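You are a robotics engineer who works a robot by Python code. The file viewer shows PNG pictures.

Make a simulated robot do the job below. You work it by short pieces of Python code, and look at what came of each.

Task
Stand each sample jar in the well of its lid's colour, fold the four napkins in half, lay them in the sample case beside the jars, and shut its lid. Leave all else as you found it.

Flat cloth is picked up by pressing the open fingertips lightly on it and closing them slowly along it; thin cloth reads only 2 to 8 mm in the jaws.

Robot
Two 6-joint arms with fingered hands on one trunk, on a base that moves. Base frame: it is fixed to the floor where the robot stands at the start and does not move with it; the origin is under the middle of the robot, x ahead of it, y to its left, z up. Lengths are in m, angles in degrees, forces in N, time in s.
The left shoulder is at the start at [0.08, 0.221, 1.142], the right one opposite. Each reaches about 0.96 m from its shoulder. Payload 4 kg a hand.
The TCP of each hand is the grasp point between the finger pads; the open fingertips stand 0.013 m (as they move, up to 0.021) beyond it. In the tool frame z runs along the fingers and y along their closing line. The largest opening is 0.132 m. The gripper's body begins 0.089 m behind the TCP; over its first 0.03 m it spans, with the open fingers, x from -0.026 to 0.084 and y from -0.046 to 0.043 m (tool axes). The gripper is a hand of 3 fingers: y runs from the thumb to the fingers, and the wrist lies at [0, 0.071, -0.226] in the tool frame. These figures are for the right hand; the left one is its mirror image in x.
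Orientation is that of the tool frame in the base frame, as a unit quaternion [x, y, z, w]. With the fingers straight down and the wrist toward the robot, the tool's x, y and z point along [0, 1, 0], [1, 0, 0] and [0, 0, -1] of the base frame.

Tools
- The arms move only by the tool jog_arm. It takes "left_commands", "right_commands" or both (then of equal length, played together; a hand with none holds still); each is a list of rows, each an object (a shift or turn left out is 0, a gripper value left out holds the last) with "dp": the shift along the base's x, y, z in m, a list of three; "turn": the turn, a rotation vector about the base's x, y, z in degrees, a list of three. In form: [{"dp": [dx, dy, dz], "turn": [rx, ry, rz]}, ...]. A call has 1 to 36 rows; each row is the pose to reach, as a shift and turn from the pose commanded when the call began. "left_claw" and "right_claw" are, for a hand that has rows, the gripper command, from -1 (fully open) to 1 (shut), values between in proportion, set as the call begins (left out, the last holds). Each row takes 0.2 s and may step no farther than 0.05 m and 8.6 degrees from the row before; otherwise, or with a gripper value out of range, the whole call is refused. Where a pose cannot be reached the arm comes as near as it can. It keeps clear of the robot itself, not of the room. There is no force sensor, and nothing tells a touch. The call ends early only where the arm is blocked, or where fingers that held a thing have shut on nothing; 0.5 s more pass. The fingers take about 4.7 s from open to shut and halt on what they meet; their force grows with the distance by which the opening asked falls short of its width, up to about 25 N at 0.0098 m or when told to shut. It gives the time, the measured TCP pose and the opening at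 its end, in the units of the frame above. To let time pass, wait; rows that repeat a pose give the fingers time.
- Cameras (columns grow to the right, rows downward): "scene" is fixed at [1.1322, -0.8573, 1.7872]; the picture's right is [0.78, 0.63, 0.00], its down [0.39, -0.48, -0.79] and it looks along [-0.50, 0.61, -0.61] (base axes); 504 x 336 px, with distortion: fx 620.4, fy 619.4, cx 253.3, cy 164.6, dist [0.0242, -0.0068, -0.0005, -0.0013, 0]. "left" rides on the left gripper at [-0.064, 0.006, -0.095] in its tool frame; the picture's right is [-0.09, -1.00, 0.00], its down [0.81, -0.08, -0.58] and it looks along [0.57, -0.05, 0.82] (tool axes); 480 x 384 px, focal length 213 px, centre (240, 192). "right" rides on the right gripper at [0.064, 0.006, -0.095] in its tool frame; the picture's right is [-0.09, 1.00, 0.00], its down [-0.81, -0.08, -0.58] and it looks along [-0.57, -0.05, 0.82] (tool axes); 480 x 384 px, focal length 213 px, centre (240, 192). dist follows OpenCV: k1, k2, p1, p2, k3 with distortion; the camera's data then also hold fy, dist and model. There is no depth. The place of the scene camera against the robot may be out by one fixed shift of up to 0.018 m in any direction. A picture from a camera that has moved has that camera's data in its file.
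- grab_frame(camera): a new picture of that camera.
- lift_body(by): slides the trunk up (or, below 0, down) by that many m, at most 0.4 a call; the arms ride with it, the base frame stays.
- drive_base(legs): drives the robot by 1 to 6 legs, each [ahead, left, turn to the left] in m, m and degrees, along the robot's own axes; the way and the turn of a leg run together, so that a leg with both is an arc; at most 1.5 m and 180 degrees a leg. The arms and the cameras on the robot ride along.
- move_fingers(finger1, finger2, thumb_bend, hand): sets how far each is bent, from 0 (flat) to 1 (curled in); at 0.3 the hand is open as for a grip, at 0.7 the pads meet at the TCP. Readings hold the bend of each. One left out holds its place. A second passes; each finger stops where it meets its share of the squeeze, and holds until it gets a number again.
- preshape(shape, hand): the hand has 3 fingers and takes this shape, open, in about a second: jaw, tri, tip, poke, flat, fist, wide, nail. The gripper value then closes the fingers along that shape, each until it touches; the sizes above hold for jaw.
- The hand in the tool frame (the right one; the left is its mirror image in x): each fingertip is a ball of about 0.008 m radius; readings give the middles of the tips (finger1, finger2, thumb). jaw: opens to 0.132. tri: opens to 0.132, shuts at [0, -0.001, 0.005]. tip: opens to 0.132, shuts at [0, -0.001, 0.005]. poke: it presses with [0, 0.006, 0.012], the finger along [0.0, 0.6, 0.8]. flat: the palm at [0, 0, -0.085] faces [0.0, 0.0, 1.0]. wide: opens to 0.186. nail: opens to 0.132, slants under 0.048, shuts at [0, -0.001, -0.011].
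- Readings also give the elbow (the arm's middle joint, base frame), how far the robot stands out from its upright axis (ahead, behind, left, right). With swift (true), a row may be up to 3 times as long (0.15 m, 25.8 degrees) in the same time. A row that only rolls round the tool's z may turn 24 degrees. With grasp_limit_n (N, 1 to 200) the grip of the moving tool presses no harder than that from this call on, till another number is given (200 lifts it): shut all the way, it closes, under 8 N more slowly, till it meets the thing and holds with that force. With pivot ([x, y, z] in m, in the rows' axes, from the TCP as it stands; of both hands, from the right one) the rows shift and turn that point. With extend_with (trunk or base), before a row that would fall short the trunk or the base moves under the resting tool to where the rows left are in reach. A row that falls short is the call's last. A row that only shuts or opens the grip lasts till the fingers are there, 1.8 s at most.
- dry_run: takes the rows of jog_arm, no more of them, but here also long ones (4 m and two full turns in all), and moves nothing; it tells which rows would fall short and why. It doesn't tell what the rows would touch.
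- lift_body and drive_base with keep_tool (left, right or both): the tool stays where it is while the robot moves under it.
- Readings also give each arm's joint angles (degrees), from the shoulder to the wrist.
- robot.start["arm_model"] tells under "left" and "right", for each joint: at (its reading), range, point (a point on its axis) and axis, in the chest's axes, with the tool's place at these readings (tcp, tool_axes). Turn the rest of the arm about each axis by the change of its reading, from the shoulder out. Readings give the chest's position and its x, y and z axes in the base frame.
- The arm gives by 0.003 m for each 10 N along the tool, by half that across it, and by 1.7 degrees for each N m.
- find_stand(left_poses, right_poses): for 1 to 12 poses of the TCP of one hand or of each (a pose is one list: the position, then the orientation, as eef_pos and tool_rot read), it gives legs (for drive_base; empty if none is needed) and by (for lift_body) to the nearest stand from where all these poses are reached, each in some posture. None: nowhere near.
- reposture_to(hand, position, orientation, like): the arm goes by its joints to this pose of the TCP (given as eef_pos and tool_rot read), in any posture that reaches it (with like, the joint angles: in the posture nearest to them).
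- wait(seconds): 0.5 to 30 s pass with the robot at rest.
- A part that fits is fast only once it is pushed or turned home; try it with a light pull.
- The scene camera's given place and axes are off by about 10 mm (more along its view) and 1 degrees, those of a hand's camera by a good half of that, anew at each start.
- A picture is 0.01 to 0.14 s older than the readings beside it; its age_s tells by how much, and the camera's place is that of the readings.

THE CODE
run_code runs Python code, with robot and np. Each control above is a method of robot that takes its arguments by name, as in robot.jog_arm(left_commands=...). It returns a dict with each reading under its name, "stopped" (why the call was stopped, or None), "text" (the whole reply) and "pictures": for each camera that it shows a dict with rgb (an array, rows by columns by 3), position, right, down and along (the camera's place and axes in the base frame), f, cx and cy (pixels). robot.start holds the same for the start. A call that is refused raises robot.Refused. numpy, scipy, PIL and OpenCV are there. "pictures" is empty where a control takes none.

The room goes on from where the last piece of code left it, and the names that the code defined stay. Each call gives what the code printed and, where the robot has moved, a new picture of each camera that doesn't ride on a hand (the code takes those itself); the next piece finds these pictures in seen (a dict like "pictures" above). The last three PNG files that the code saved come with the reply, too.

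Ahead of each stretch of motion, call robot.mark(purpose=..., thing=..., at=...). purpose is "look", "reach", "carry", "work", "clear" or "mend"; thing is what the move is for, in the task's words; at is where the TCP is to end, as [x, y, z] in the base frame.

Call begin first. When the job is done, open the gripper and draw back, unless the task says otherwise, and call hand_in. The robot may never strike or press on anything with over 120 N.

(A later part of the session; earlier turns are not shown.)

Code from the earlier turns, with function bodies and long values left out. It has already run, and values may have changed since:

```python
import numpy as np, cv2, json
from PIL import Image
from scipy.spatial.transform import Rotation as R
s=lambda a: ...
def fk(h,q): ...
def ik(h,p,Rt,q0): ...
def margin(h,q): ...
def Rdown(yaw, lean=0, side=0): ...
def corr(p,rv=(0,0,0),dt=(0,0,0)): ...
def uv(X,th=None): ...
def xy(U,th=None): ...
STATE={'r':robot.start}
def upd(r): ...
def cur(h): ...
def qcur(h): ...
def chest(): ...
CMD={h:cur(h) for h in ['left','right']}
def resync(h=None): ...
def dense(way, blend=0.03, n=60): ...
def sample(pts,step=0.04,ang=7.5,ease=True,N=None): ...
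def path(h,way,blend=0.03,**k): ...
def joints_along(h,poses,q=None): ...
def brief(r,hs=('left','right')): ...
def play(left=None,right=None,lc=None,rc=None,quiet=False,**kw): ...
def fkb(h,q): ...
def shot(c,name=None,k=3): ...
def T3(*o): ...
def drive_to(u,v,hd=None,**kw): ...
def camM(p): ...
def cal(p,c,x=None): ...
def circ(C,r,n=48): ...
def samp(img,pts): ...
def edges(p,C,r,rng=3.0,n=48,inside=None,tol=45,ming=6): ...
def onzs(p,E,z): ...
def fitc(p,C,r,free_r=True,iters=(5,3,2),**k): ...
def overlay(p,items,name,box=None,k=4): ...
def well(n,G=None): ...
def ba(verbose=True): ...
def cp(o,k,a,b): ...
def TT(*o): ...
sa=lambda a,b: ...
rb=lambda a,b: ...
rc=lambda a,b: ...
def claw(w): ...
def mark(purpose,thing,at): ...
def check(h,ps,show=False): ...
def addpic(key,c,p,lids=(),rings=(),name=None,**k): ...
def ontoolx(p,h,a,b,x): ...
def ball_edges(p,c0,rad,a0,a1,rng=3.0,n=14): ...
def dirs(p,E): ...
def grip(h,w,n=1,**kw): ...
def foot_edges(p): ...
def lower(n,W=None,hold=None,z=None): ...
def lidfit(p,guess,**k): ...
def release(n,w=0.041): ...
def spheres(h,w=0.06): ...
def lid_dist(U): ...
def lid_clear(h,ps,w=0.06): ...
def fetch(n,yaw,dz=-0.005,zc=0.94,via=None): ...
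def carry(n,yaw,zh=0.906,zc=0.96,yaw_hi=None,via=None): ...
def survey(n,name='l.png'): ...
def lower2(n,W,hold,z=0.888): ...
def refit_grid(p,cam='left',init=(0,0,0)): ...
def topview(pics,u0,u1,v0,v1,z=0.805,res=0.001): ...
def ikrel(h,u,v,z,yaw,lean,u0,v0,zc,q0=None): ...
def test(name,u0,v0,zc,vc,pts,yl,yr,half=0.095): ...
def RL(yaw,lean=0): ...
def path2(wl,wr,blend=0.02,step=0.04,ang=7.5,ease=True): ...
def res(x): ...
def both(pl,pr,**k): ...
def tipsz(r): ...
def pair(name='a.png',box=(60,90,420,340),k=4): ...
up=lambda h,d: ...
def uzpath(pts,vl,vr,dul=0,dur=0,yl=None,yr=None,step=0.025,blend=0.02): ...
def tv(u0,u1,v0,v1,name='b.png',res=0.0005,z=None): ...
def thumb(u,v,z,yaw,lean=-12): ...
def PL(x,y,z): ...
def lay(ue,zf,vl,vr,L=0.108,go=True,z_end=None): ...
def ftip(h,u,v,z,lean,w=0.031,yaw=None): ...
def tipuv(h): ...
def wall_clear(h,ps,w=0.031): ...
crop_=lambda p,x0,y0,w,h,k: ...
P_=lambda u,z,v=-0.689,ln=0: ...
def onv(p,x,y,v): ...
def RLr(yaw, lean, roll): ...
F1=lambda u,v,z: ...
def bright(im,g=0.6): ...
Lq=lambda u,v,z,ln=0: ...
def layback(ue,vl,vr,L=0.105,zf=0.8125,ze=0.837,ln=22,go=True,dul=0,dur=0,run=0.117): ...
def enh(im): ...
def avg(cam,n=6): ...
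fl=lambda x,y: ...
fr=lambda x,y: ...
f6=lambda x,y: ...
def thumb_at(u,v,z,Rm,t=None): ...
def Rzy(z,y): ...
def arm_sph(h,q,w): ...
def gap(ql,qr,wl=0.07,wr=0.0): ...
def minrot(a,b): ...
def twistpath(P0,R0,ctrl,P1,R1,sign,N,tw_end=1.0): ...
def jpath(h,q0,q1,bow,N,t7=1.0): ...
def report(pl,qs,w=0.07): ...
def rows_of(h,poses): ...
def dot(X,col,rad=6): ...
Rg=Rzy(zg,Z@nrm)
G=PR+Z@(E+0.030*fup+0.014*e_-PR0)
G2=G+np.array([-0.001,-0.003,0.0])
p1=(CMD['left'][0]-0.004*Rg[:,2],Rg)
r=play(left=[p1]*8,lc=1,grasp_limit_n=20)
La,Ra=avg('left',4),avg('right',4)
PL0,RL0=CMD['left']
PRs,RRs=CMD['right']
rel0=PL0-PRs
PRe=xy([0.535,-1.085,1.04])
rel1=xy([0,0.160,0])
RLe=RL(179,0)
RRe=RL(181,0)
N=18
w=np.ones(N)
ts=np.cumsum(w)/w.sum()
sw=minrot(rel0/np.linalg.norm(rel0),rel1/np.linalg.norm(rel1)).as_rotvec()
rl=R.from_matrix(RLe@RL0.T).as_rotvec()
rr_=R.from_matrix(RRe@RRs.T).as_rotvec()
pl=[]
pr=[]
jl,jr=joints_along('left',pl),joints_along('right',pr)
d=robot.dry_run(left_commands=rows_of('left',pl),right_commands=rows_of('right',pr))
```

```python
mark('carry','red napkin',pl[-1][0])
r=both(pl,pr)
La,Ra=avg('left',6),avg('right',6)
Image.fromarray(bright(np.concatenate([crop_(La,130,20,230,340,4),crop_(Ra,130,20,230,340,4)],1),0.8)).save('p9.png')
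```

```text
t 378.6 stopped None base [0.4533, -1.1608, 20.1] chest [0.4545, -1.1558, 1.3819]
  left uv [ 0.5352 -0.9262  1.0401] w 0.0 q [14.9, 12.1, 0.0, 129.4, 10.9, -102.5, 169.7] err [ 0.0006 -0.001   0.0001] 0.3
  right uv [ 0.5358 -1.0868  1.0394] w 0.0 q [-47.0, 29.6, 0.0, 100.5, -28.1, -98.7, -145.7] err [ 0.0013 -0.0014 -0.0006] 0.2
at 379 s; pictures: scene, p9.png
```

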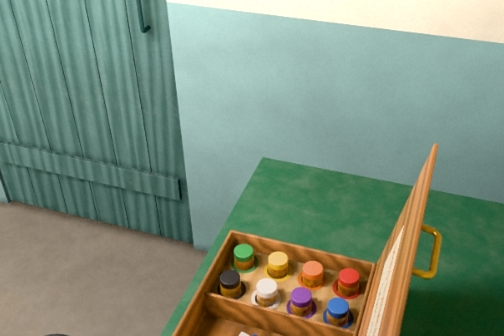

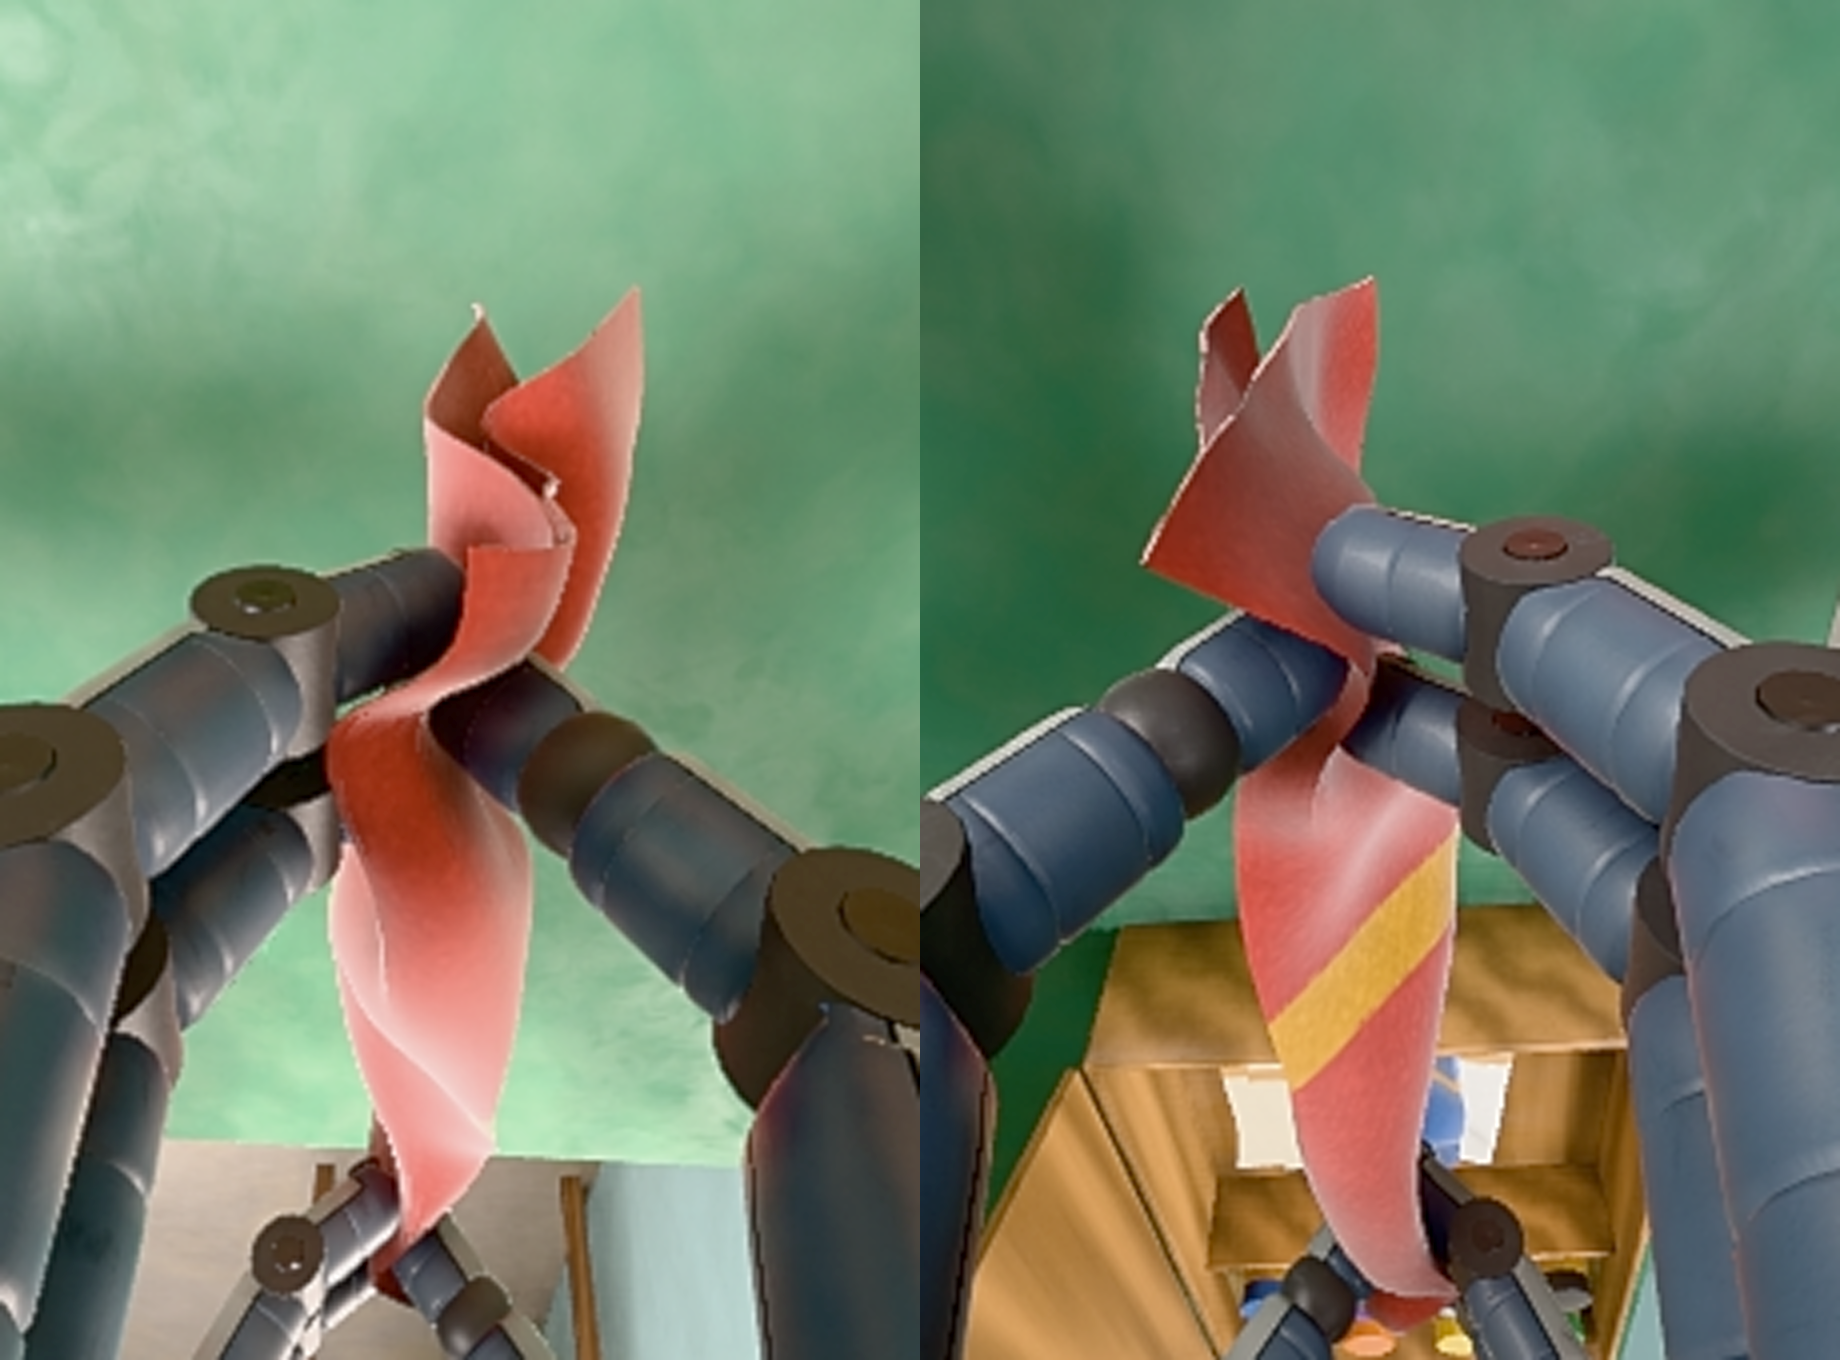

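```python
c,A=chest();b0=uv([*STATE['r']['robot x, y, heading'][:2],0]);print(b0)
ql,qr=qcur('left'),qcur('right')
for (ub,vb) in ((0.073,-0.84),(0.073,-0.87),(0.11,-0.86)):
    sh=xy([ub-b0[0],vb-b0[1],0]);print('base',ub,vb)
    for (u,z,ln) in ((0.57,1.04,0),(0.655,0.94,12),(0.55,0.85,22),(0.53,1.0,15)):
        q,e=ik('left',A.T@(xy([u,-0.515,z])-c-sh),A.T@RL(178,ln),ql);q2,e2=ik('right',A.T@(xy([u,-0.684,z])-c-sh),A.T@RL(180,ln),qr)
        print('  ',np.round(q),'%.4f'%e,np.round(q2),'%.4f gap %.3f'%(e2,gap(q,q2,0,0)),'elbow',np.round(uv(fkb('right',q2)[2][3]+sh),3))
print(STATE['r'].keys())
print([ (k,STATE['r'][k]) for k in STATE['r'] if 'stand' in k])
```

```text
[ 0.0398 -1.2455  0.    ]
base 0.073 -0.84
   [  16.   13.    0.  128.   12. -102.  168.] 0.0000 [ -47.   30.    0.  100.  -28.  -99. -145.] 0.0000 gap 0.051 elbow [ 0.304 -0.895  1.076]
   [ 14.   7.   0. 112.  14. -69. 164.] 0.0000 [ -43.   26.    0.   84.  -35.  -71. -136.] 0.0000 gap 0.051 elbow [ 0.299 -0.917  1.064]
   [ 22. -17.   0. 117.  31. -44. 144.] 0.0000 [ -56.   10.    0.   89.  -54.  -66. -115.] 0.0000 gap 0.044 elbow [ 0.211 -0.971  1.019]
   [ 21.  -7.   0. 138.  19. -79. 161.] 0.0000 [ -56.   17.    0.  108.  -43.  -87. -137.] 0.0000 gap 0.048 elbow [ 0.236 -0.935  1.035]
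base 0.073 -0.87
   [  20.   14.    0.  127.   15. -102.  165.] 0.0000 [ -49.   33.    0.   95.  -29.  -98. -142.] 0.0000 gap 0.051 elbow [ 0.308 -0.908  1.088]
   [ 18.   8.   0. 110.  17. -69. 160.] 0.0000 [ -46.   30.    0.   78.  -37.  -71. -133.] 0.0000 gap 0.049 elbow [ 0.306 -0.928  1.076]
   [ 27. -15.   0. 115.  36. -48. 138.] 0.0000 [ -58.   14.    0.   83.  -55.  -67. -113.] 0.0000 gap 0.038 elbow [ 0.221 -0.978  1.027]
   [ 27.  -5.   0. 136.  24. -80. 157.] 0.0000 [ -58.   20.    0.  103.  -44.  -87. -135.] 0.0000 gap 0.044 elbow [ 0.242 -0.945  1.044]
base 0.11 -0.86
   [  21.    9.    0.  133.   15. -104.  166.] 0.0000 [ -51.   29.    0.  102.  -31. -101. -142.] 0.0000 gap 0.051 elbow [ 0.324 -0.908  1.072]
   [ 19.   3.   0. 117.  17. -70. 160.] 0.0000 [ -48.   25.    0.   86.  -38.  -75. -134.] 0.0000 gap 0.049 elbow [ 0.319 -0.933  1.058]
   [ 29. -21.   0. 120.  38. -48. 135.] 0.0000 [ -61.   10.    0.   89.  -56.  -70. -112.] 0.0000 gap 0.036 elbow [ 0.239 -0.988  1.019]
   [ 29. -11.   0. 142.  25. -81. 156.] 0.0000 [ -61.   17.    0.  108.  -46.  -91. -134.] 0.0000 gap 0.042 elbow [ 0.26  -0.95   1.034]
dict_keys(['stopped', 'text', 'time_s', 'left_eef_pos', 'left_tool_rot', 'left_grip_width', 'left_shape', 'left_bend', 'left_fingertips', 'left_joint angles', 'left_elbow', 'right_eef_pos', 'right_tool_rot', 'right_grip_width', 'right_shape', 'right_bend', 'right_fingertips', 'right_joint angles', 'right_elbow', "left joints allow a turn about the tool's z of", "right joints allow a turn about the tool's z of", 'trunk travel left (down, up)', 'robot x, y, heading', 'stands out', 'chest position', 'chest axes', 'pictures'])
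[('stands out', [0.55, 0.29, 0.4, 0.32])]
at 379 s; pictures: none, as the robot has not moved
```

```python
for (ub,vb) in ((0.06,-0.845),):
    sh=np.array([ub-b0[0],vb-b0[1],0])
    P=[(0.57,1.04,0),(0.655,0.94,12),(0.55,0.85,22),(0.53,0.90,22),(0.53,1.0,15)]
    pl=[(xy(np.array([u,-0.515,z])-sh),RL(178,ln)) for u,z,ln in P];pr=[(xy(np.array([u,-0.684,z])-sh),RL(180,ln)) for u,z,ln in P]
    d=robot.dry_run(left_commands=rows_of('left',pl),right_commands=rows_of('right',pr));print(d['text'][:400])
```

```text
every row is in reach
left fingertips at the last pose, as now bent (base frame): [[0.781, -0.683, 0.994], [0.788, -0.706, 0.993], [0.793, -0.692, 0.998]]
right fingertips at the last pose, as now bent (base frame): [[0.843, -0.866, 0.994], [0.835, -0.844, 0.993], [0.85, -0.851, 0.999]]
at 379 s; pictures: scene
```

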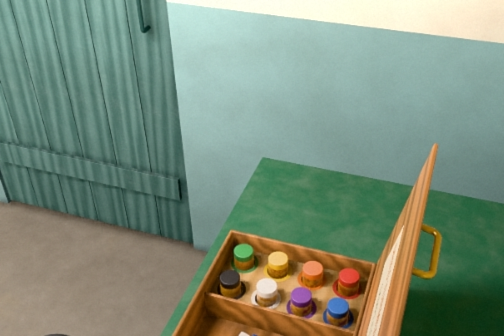

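```python
mark('carry','red napkin',xy([0.555,-0.525,1.04]))
r=drive_to(0.06,-0.842)
La,Ra=avg('left',6),avg('right',6)
Image.fromarray(bright(np.concatenate([cv2.resize(p['rgb'],None,fx=2.0,fy=2.0,interpolation=cv2.INTER_CUBIC) for p in (La,Ra)],1),0.8)).save('q1.png')
Image.fromarray(topview([cal(La,'left'),cal(Ra,'right')],0.36,0.74,-0.79,-0.42,0.895,0.0005)).save('q2.png')
```

```text
leg [0.022431086593366636, 0.40341629606898993, -0.6382757874435967]
t 381.5 stopped None base [0.3368, -0.7682, 19.8] chest [0.3373, -0.7691, 1.3819]
  left uv [ 0.5569 -0.527   1.0412] w 0.0 q [14.8, 12.1, 0.0, 129.5, 10.9, -102.6, 169.7] err [0. 0. 0.] 0.0
  right uv [ 0.5553 -0.6881  1.04  ] w 0.0 q [-46.9, 29.5, 0.0, 100.7, -28.1, -98.8, -145.8] err [0. 0. 0.] 0.0
base uv [ 0.0611 -0.8366  0.    ] [[0.9421, 0.3354, -0.002], [-0.3354, 0.9421, 0.0003], [0.002, 0.0004, 1.0]]
at 382 s; pictures: scene, q1.png, q2.png
```

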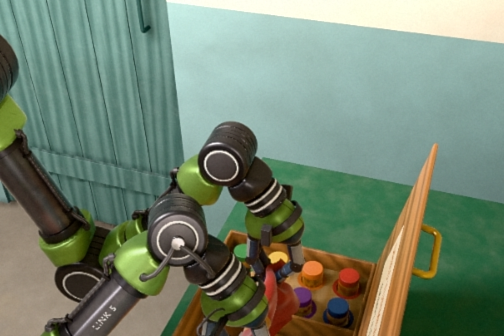

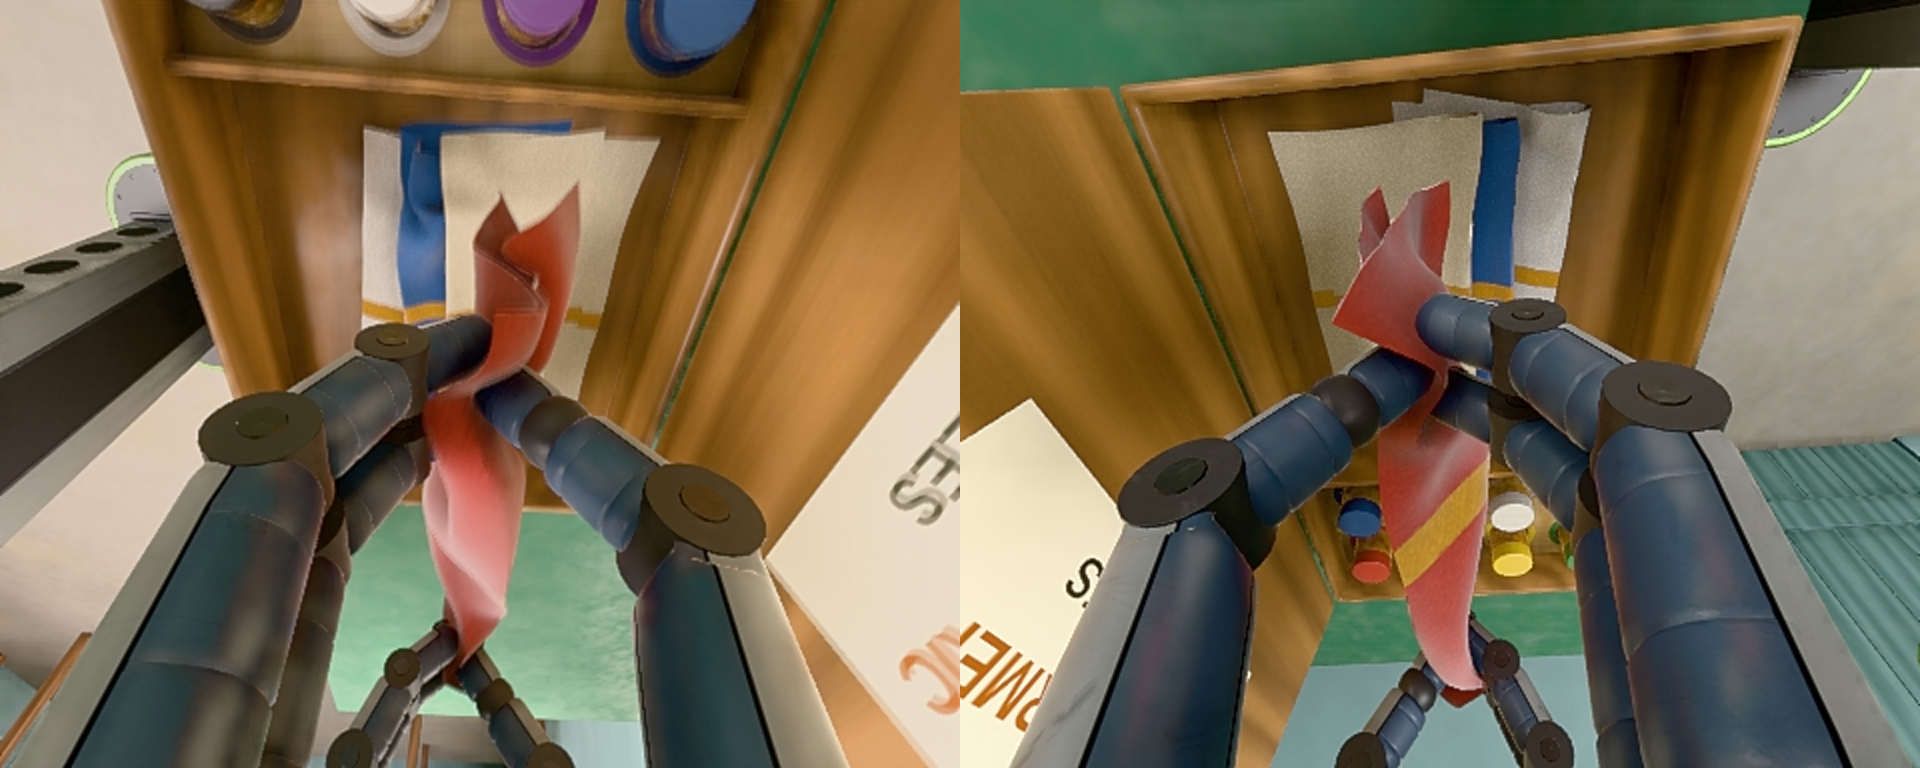

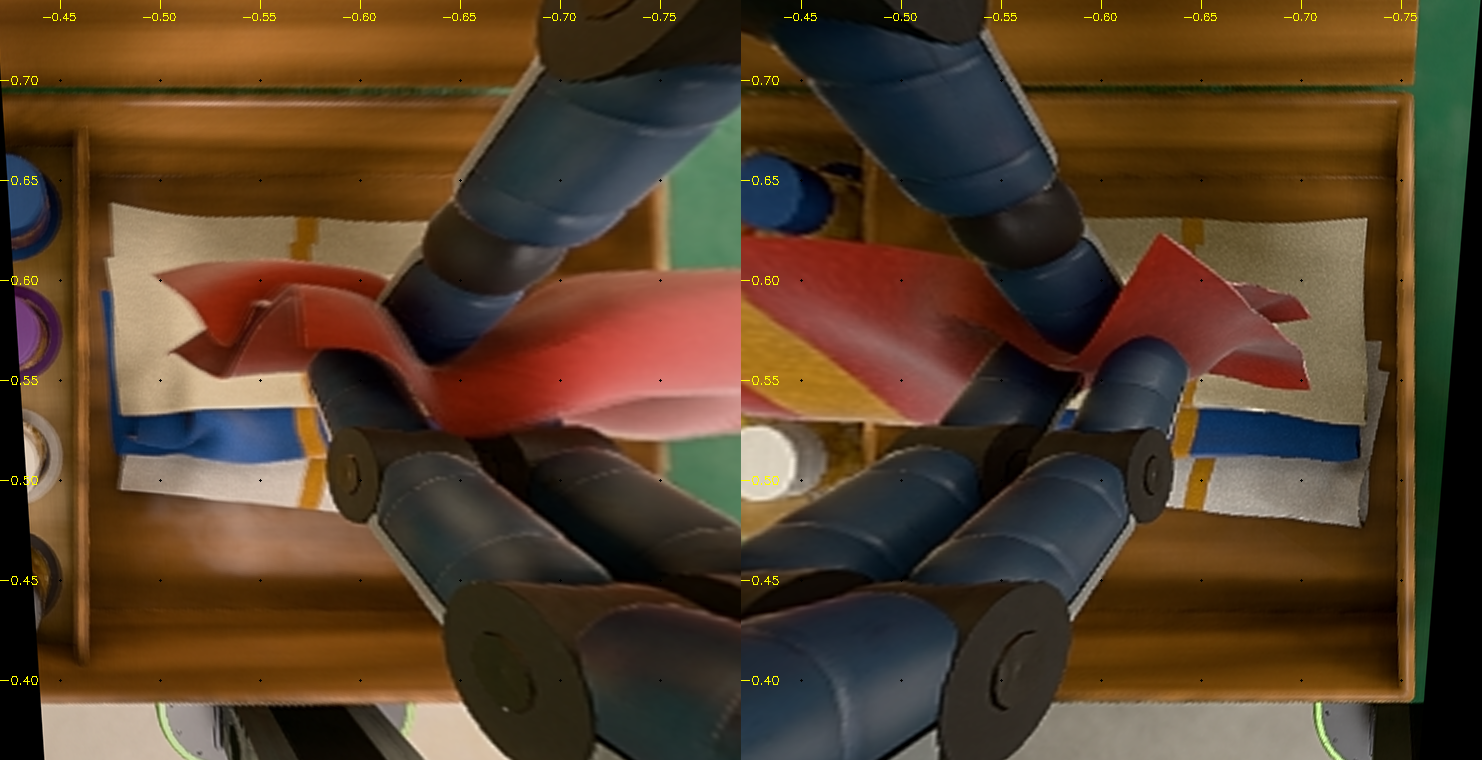

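```python
YL,YR=178,180
ua=0.652;zt=0.817+0.102+0.005
pts=[(ua-0.016,zt+0.045,5),(ua,zt+0.012,9),(ua-0.030,zt-0.010,12),(0.558,0.855,22),(0.546,0.850,22)]
vl=[-0.521,-0.520,-0.519,-0.519,-0.519];vr=-0.688
wl=[(xy([u+du,v,z+dz]),RL(YL,ln)) for (u,z,ln),v,du,dz in zip(pts,vl,[0,0,0.002,0.007,0.008],[-0.007,-0.008,-0.007,-0.001,0])]
wr=[(xy([u,vr,z]),RL(YR,ln)) for (u,z,ln) in pts]
pl,pr=path2(wl,wr,blend=0.014,step=0.018,ang=6)
check('left',pl);check('right',pr)
print(lid_clear('left',pl,0),lid_clear('right',pr,0),wall_clear('left',pl,0.0),wall_clear('right',pr,0.0))
print(max(np.linalg.norm(a[0]-b[0]) for a,b in zip(pl,pr)))
d=robot.dry_run(left_commands=rows_of('left',pl),right_commands=rows_of('right',pr));print(d['text'][:100])
```

```text
left rows 17 ik err 0.0000 margin 3 last q [ 21. -15.   0. 115.  29. -44. 147.] elbow zmin 1.005
right rows 17 ik err 0.0000 margin 18 last q [ -55.   11.    0.   87.  -53.  -64. -116.] elbow zmin 1.021
0.026412950614223753 0.027223159206841777 {'back': np.float64(0.0346), 'front': np.float64(0.0717), 'right': np.float64(0.2003), 'div': np.float64(0.0284), 'jars': np.float64(0.0285)} {'back': np.float64(0.0391), 'front': np.float64(0.0677), 'right': np.float64(0.0205), 'div': np.float64(0.1974), 'jars': np.float64(0.21)}
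0.16918924315688627
every row is in reach
left fingertips at the last pose, as now bent (base frame): [[0.69, -0.292, 0.
at 382 s; pictures: scene
```

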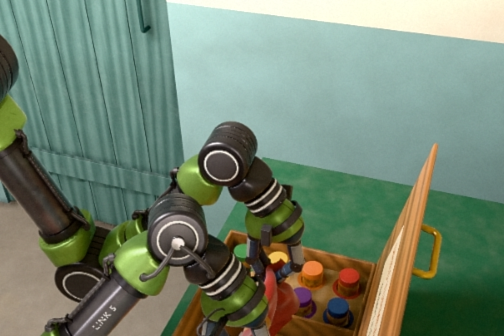

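```python
mark('carry','red napkin',pl[-1][0])
r=both(pl,pr)
La,Ra=avg('left',6),avg('right',6)
Image.fromarray(bright(np.concatenate([cv2.resize(p['rgb'],None,fx=2.0,fy=2.0,interpolation=cv2.INTER_CUBIC) for p in (La,Ra)],1),0.8)).save('q3.png')
Image.fromarray(topview([cal(La,'left'),cal(Ra,'right')],0.43,0.71,-0.77,-0.44,0.822,0.0004)).save('q4.png')
```

```text
t 385.7 stopped None base [0.3368, -0.7679, 19.8] chest [0.3359, -0.7676, 1.3819]
  left uv [ 0.5542 -0.5173  0.849 ] w 0.0 q [20.7, -15.0, 0.0, 115.1, 29.1, -43.7, 146.1] err [-0.0004  0.0017 -0.001 ] 0.3
  right uv [ 0.5466 -0.686   0.8496] w 0.0 q [-55.3, 10.7, 0.0, 87.7, -53.5, -64.7, -115.8] err [-0.0001  0.0021 -0.0004] 0.1
at 386 s; pictures: scene, q3.png, q4.png
```

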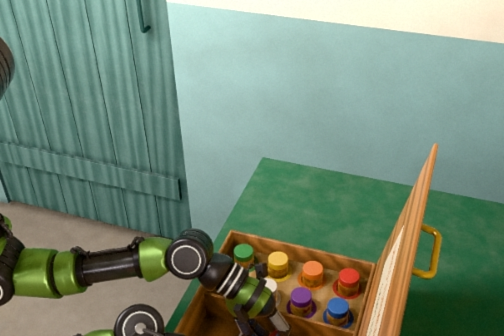

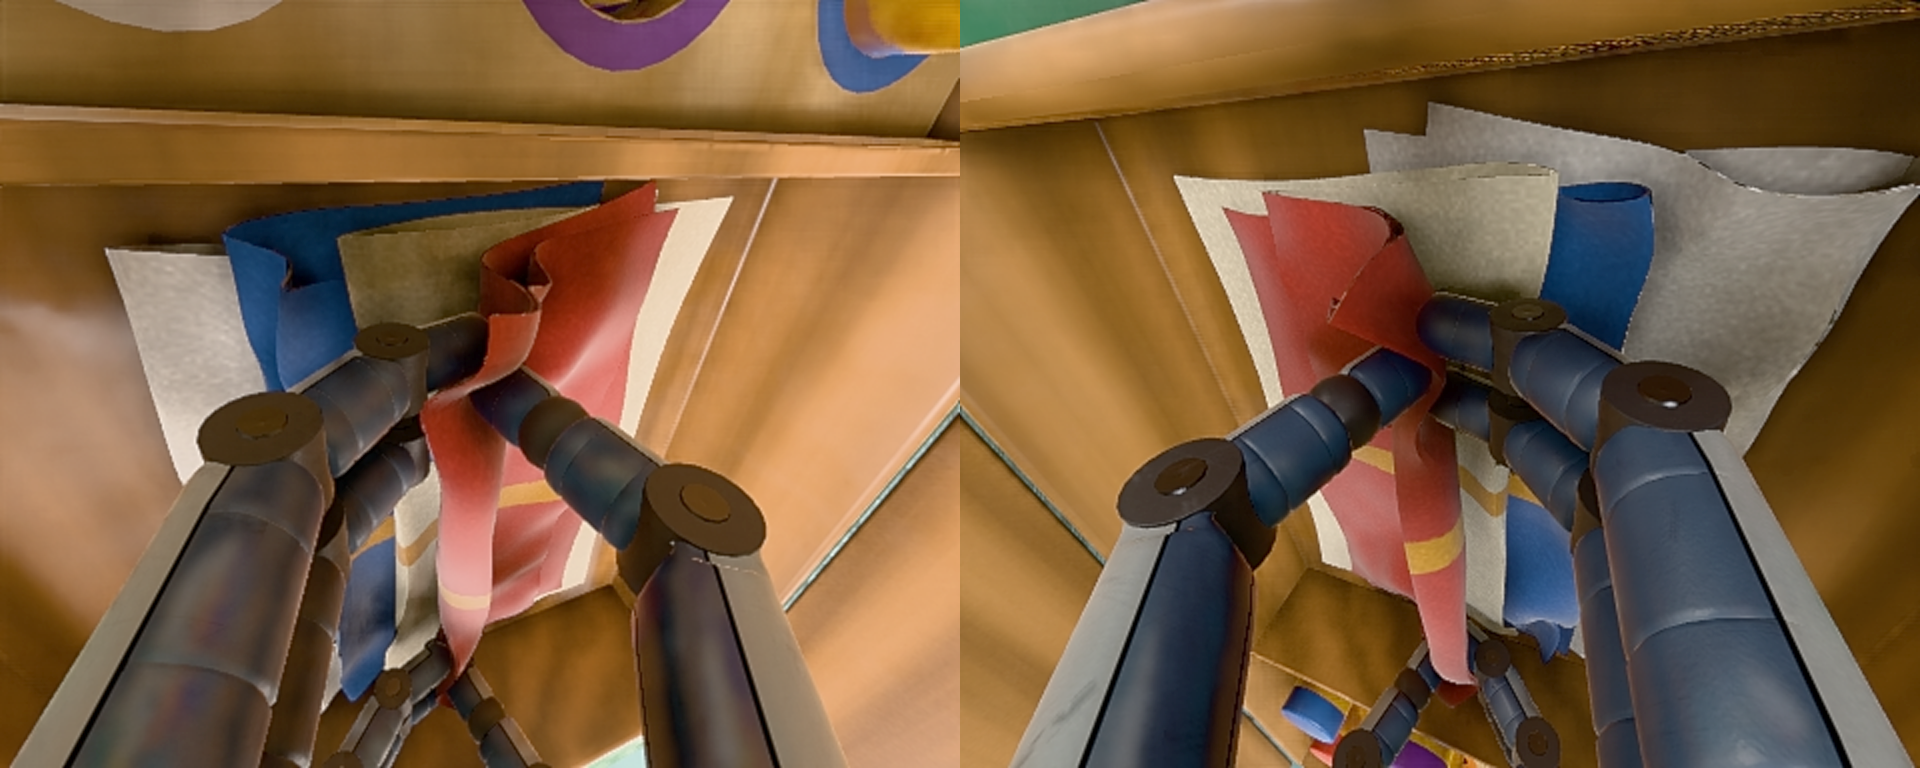

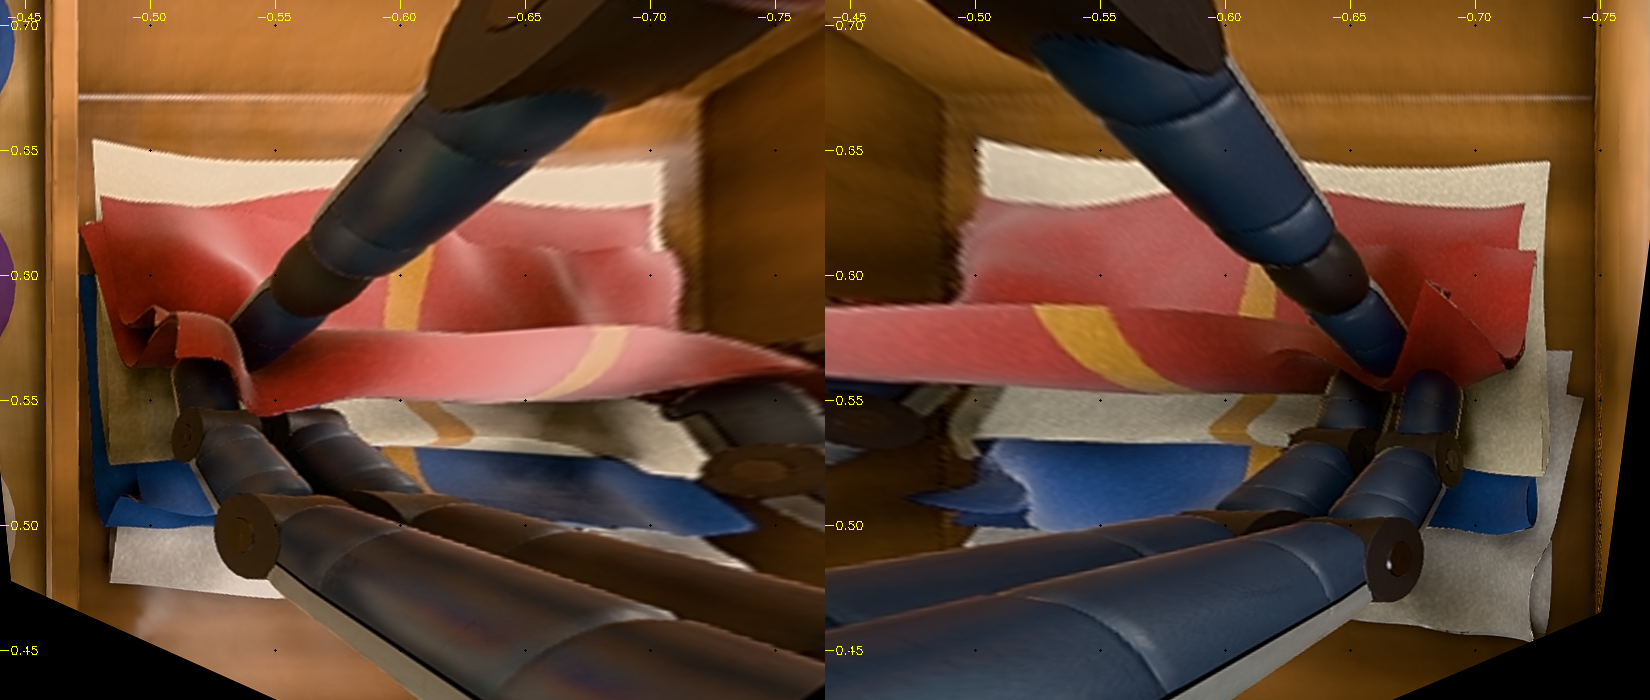

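```python
pl,pr=path2([(xy([0.536,-0.519,0.848]),RL(YL,33))],[(xy([0.525,-0.689,0.849]),RL(YR,33))],step=0.01,ang=4)
check('left',pl);check('right',pr)
print(wall_clear('left',pl,0.04),wall_clear('right',pr,0.04))
print(gap(joints_along('left',pl)[-1][0],joints_along('right',pr)[-1][0],0.04,0.04))
d=robot.dry_run(left_commands=rows_of('left',pl),right_commands=rows_of('right',pr));print(d['text'][:200])
```

```text
left rows 5 ik err 0.0000 margin 27 last q [ 24. -22.   0. 115.  51. -32. 124.] elbow zmin 1.011
right rows 5 ik err 0.0000 margin 46 last q [ -61.    6.    0.   88.  -69.  -64. -104.] elbow zmin 1.013
{'back': np.float64(0.0934), 'front': np.float64(0.0334), 'right': np.float64(0.1943), 'div': np.float64(0.0264), 'jars': np.float64(0.0171)} {'back': np.float64(0.1013), 'front': np.float64(0.0327), 'right': np.float64(0.0096), 'div': np.float64(0.1972), 'jars': np.float64(0.2078)}
0.039138921787210984
every row is in reach
left fingertips at the last pose, as now bent (base frame): [[0.674, -0.297, 0.84], [0.682, -0.32, 0.839], [0.685, -0.307, 0.847]]
right fingertips at the last pose, as now bent
at 386 s; pictures: scene
```

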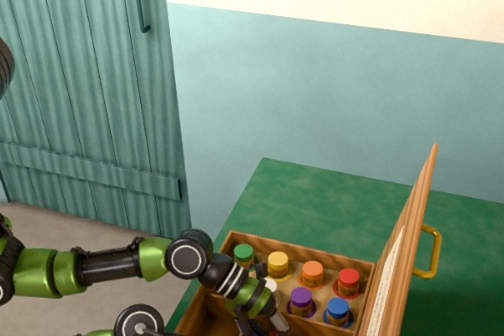

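```python
pl,pr=path2([(xy([0.535,-0.519,0.850]),RL(YL,30))],[(xy([0.524,-0.689,0.851]),RL(YR,30))],step=0.01,ang=4)
print(wall_clear('right',pr,0.04))
mark('carry','red napkin',pl[-1][0])
r=both(pl,pr)
La,Ra=avg('left',6),avg('right',6)
Image.fromarray(bright(np.concatenate([crop_(La,130,60,260,300,3.6),crop_(Ra,90,60,260,300,3.6)],1),0.7)).save('q5.png')
Image.fromarray(topview([cal(La,'left'),cal(Ra,'right')],0.43,0.71,-0.77,-0.44,0.822,0.0004)).save('q6.png')
```

```text
{'back': np.float64(0.1013), 'front': np.float64(0.0405), 'right': np.float64(0.0146), 'div': np.float64(0.1972), 'jars': np.float64(0.21)}
t 387.0 stopped None base [0.3368, -0.7679, 19.8] chest [0.3357, -0.7678, 1.3819]
  left uv [ 0.5353 -0.5174  0.8491] w 0.0 q [24.6, -21.1, 0.0, 116.0, 45.4, -35.9, 130.2] err [-0.0003  0.0016 -0.0009] 0.4
  right uv [ 0.5242 -0.6873  0.8502] w 0.0 q [-60.3, 6.6, 0.0, 89.2, -64.7, -64.6, -106.8] err [-0.0003  0.0017 -0.0008] 0.1
at 387 s; pictures: scene, q5.png, q6.png
```

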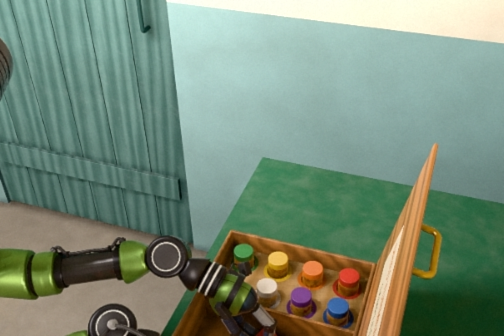

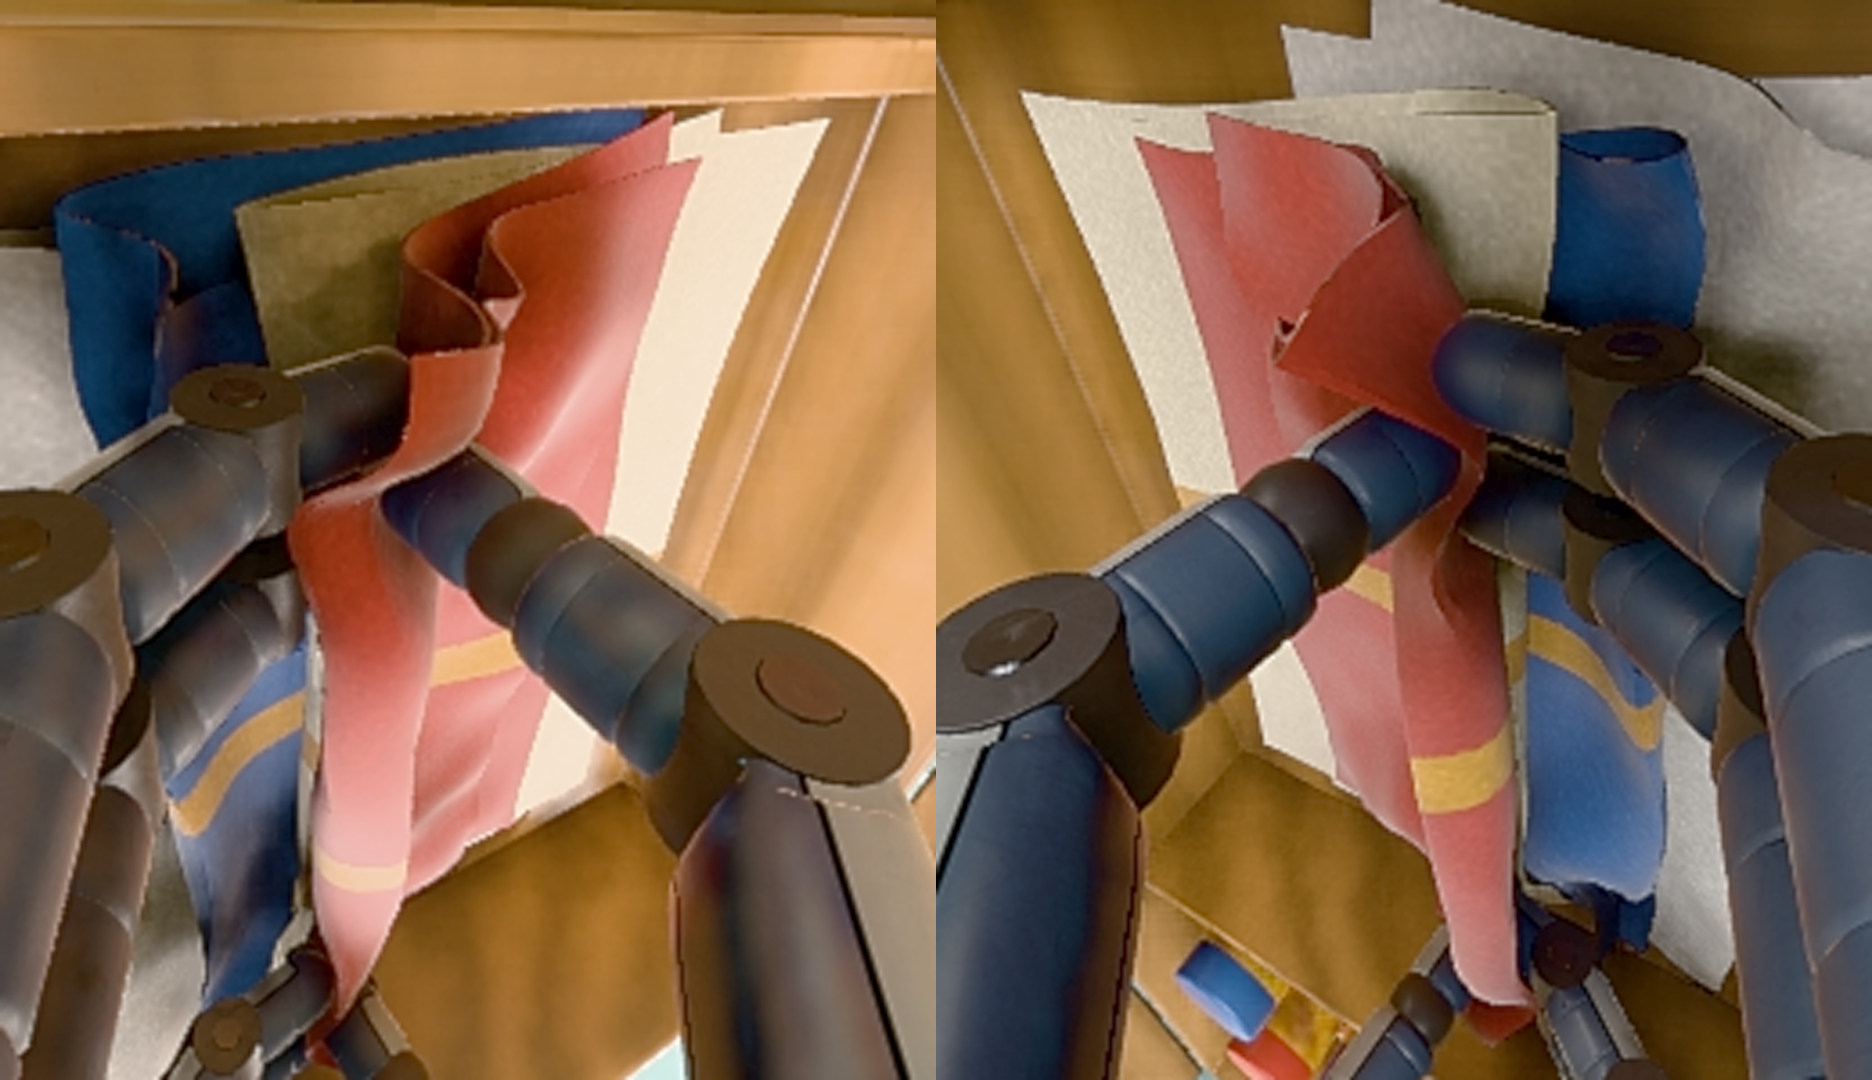

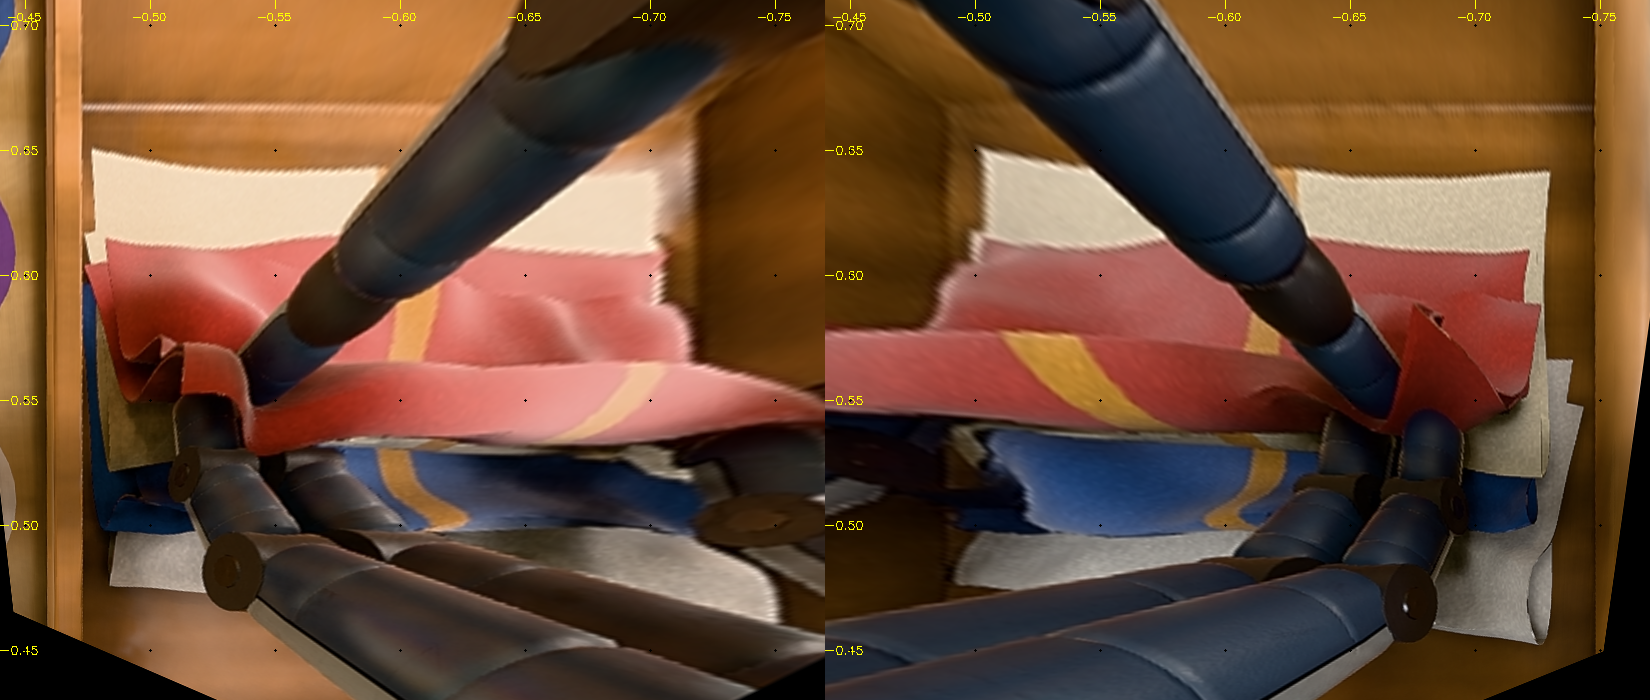

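```python
pl,pr=path2([(xy([0.531,-0.519,0.857]),RL(YL,29))],[(xy([0.520,-0.689,0.858]),RL(YR,29))],step=0.0025,ang=4)
print(len(pl))
mark('clear','red napkin',pl[-1][0])
r=both(pl,pr,lc=claw(0.032),rc=claw(0.032))
La,Ra=avg('left',6),avg('right',6)
Image.fromarray(bright(np.concatenate([crop_(La,130,60,260,300,3.6),crop_(Ra,90,60,260,300,3.6)],1),0.7)).save('q7.png')
```

```text
5
t 388.6 stopped None base [0.3367, -0.7679, 19.8] chest [0.3357, -0.7678, 1.3819]
  left uv [ 0.5317 -0.517   0.8561] w 0.0325 q [24.5, -21.4, 0.0, 117.8, 42.8, -37.3, 132.6] err [ 0.      0.0021 -0.0009] 0.3
  right uv [ 0.52   -0.687   0.8577] w 0.0325 q [-60.4, 6.6, 0.0, 91.1, -62.7, -65.9, -109.1] err [-0.0007  0.0019 -0.0003] 0.2
at 389 s; pictures: scene, q7.png
```

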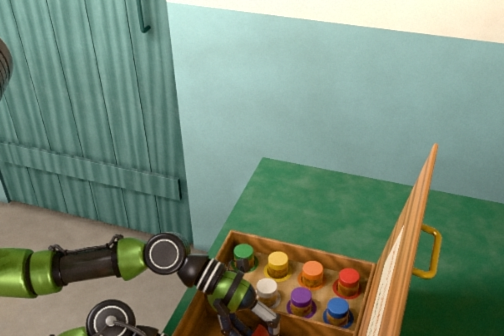

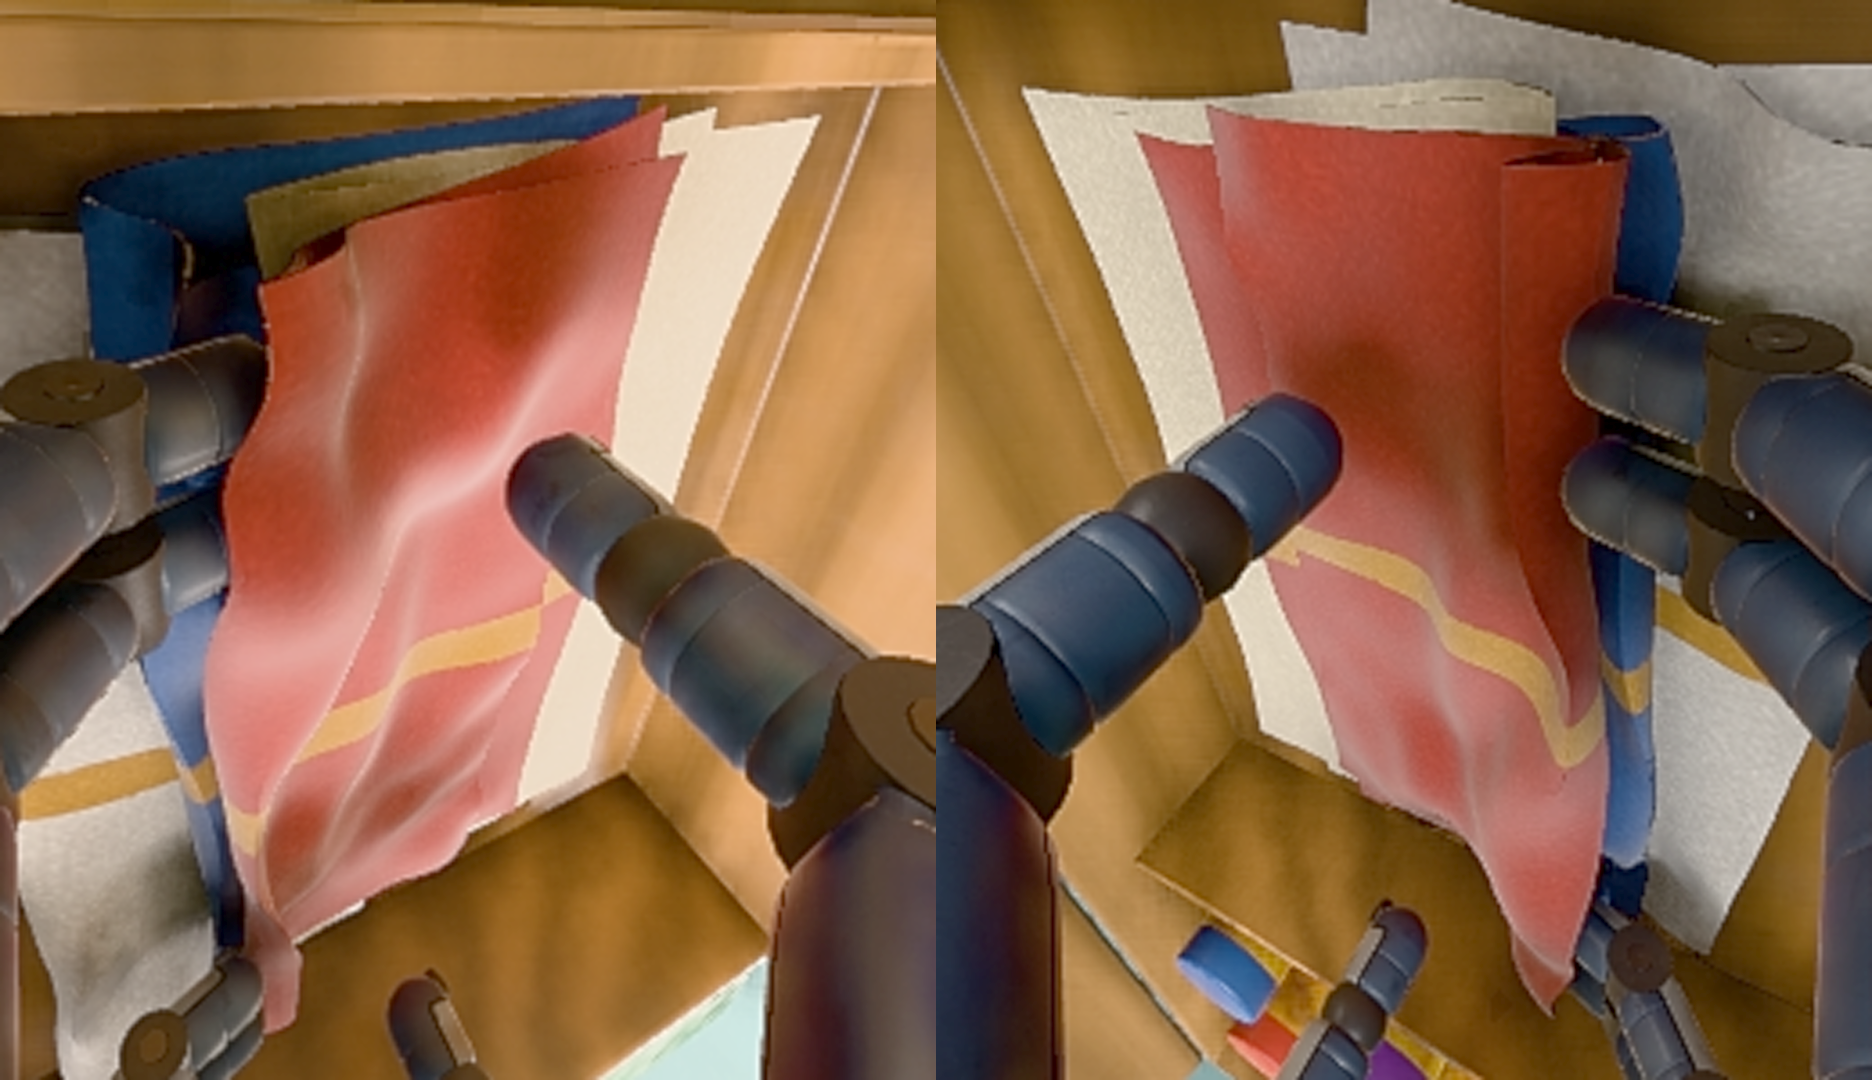

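```python
wl=[(xy([0.508,-0.519,0.864]),RL(YL,27)),(xy([0.505,-0.519,0.895]),RL(YL,20)),(xy([0.525,-0.519,0.945]),RL(YL,10))]
wr=[(xy([0.499,-0.689,0.865]),RL(YR,27)),(xy([0.497,-0.689,0.895]),RL(YR,20)),(xy([0.520,-0.689,0.945]),RL(YR,10))]
pl,pr=path2(wl,wr,blend=0.008,step=0.014,ang=5)
check('left',pl);check('right',pr)
cl,cr=wall_clear('left',pl,0.033),wall_clear('right',pr,0.033);print(cl,cr)
d=robot.dry_run(left_commands=rows_of('left',pl),right_commands=rows_of('right',pr));print(d['text'][:60])
assert min(list(cl.values())+list(cr.values()))>0.01 and 'fall short' not in d['text']
mark('clear','red napkin',pl[-1][0])
r=both(pl,pr)
La,Ra=avg('left',6),avg('right',6)
Image.fromarray(bright(np.concatenate([crop_(La,100,40,290,300,3.3),crop_(Ra,90,40,290,300,3.3)],1),0.7)).save('q8.png')
Image.fromarray(topview([cal(La,'left'),cal(Ra,'right')],0.43,0.71,-0.77,-0.44,0.822,0.0004)).save('q9.png')
```

```text
left rows 10 ik err 0.0000 margin 11 last q [ 19.  -8.   0. 130.  17. -75. 161.] elbow zmin 1.005
right rows 10 ik err 0.0000 margin 31 last q [ -53.   16.    0.  102.  -38.  -84. -134.] elbow zmin 1.013
{'back': np.float64(0.1227), 'front': np.float64(0.0305), 'right': np.float64(0.2002), 'div': np.float64(0.0275), 'jars': np.float64(0.0299)} {'back': np.float64(0.1337), 'front': np.float64(0.0229), 'right': np.float64(0.0226), 'div': np.float64(0.1982), 'jars': np.float64(0.211)}
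every row is in reach
left fingertips at the last pose, as n
t 391.2 stopped None base [0.3367, -0.7679, 19.8] chest [0.336, -0.7674, 1.3819]
  left uv [ 0.5247 -0.5167  0.9445] w 0.0325 q [20.2, -8.3, 0.0, 130.4, 17.7, -74.6, 160.2] err [-0.001   0.0021 -0.0005] 0.5
  right uv [ 0.5199 -0.6872  0.9451] w 0.0325 q [-53.6, 15.6, 0.0, 102.1, -38.2, -84.0, -134.1] err [-0.0007  0.0017  0.0001] 0.2
at 391 s; pictures: scene, q8.png, q9.png
```

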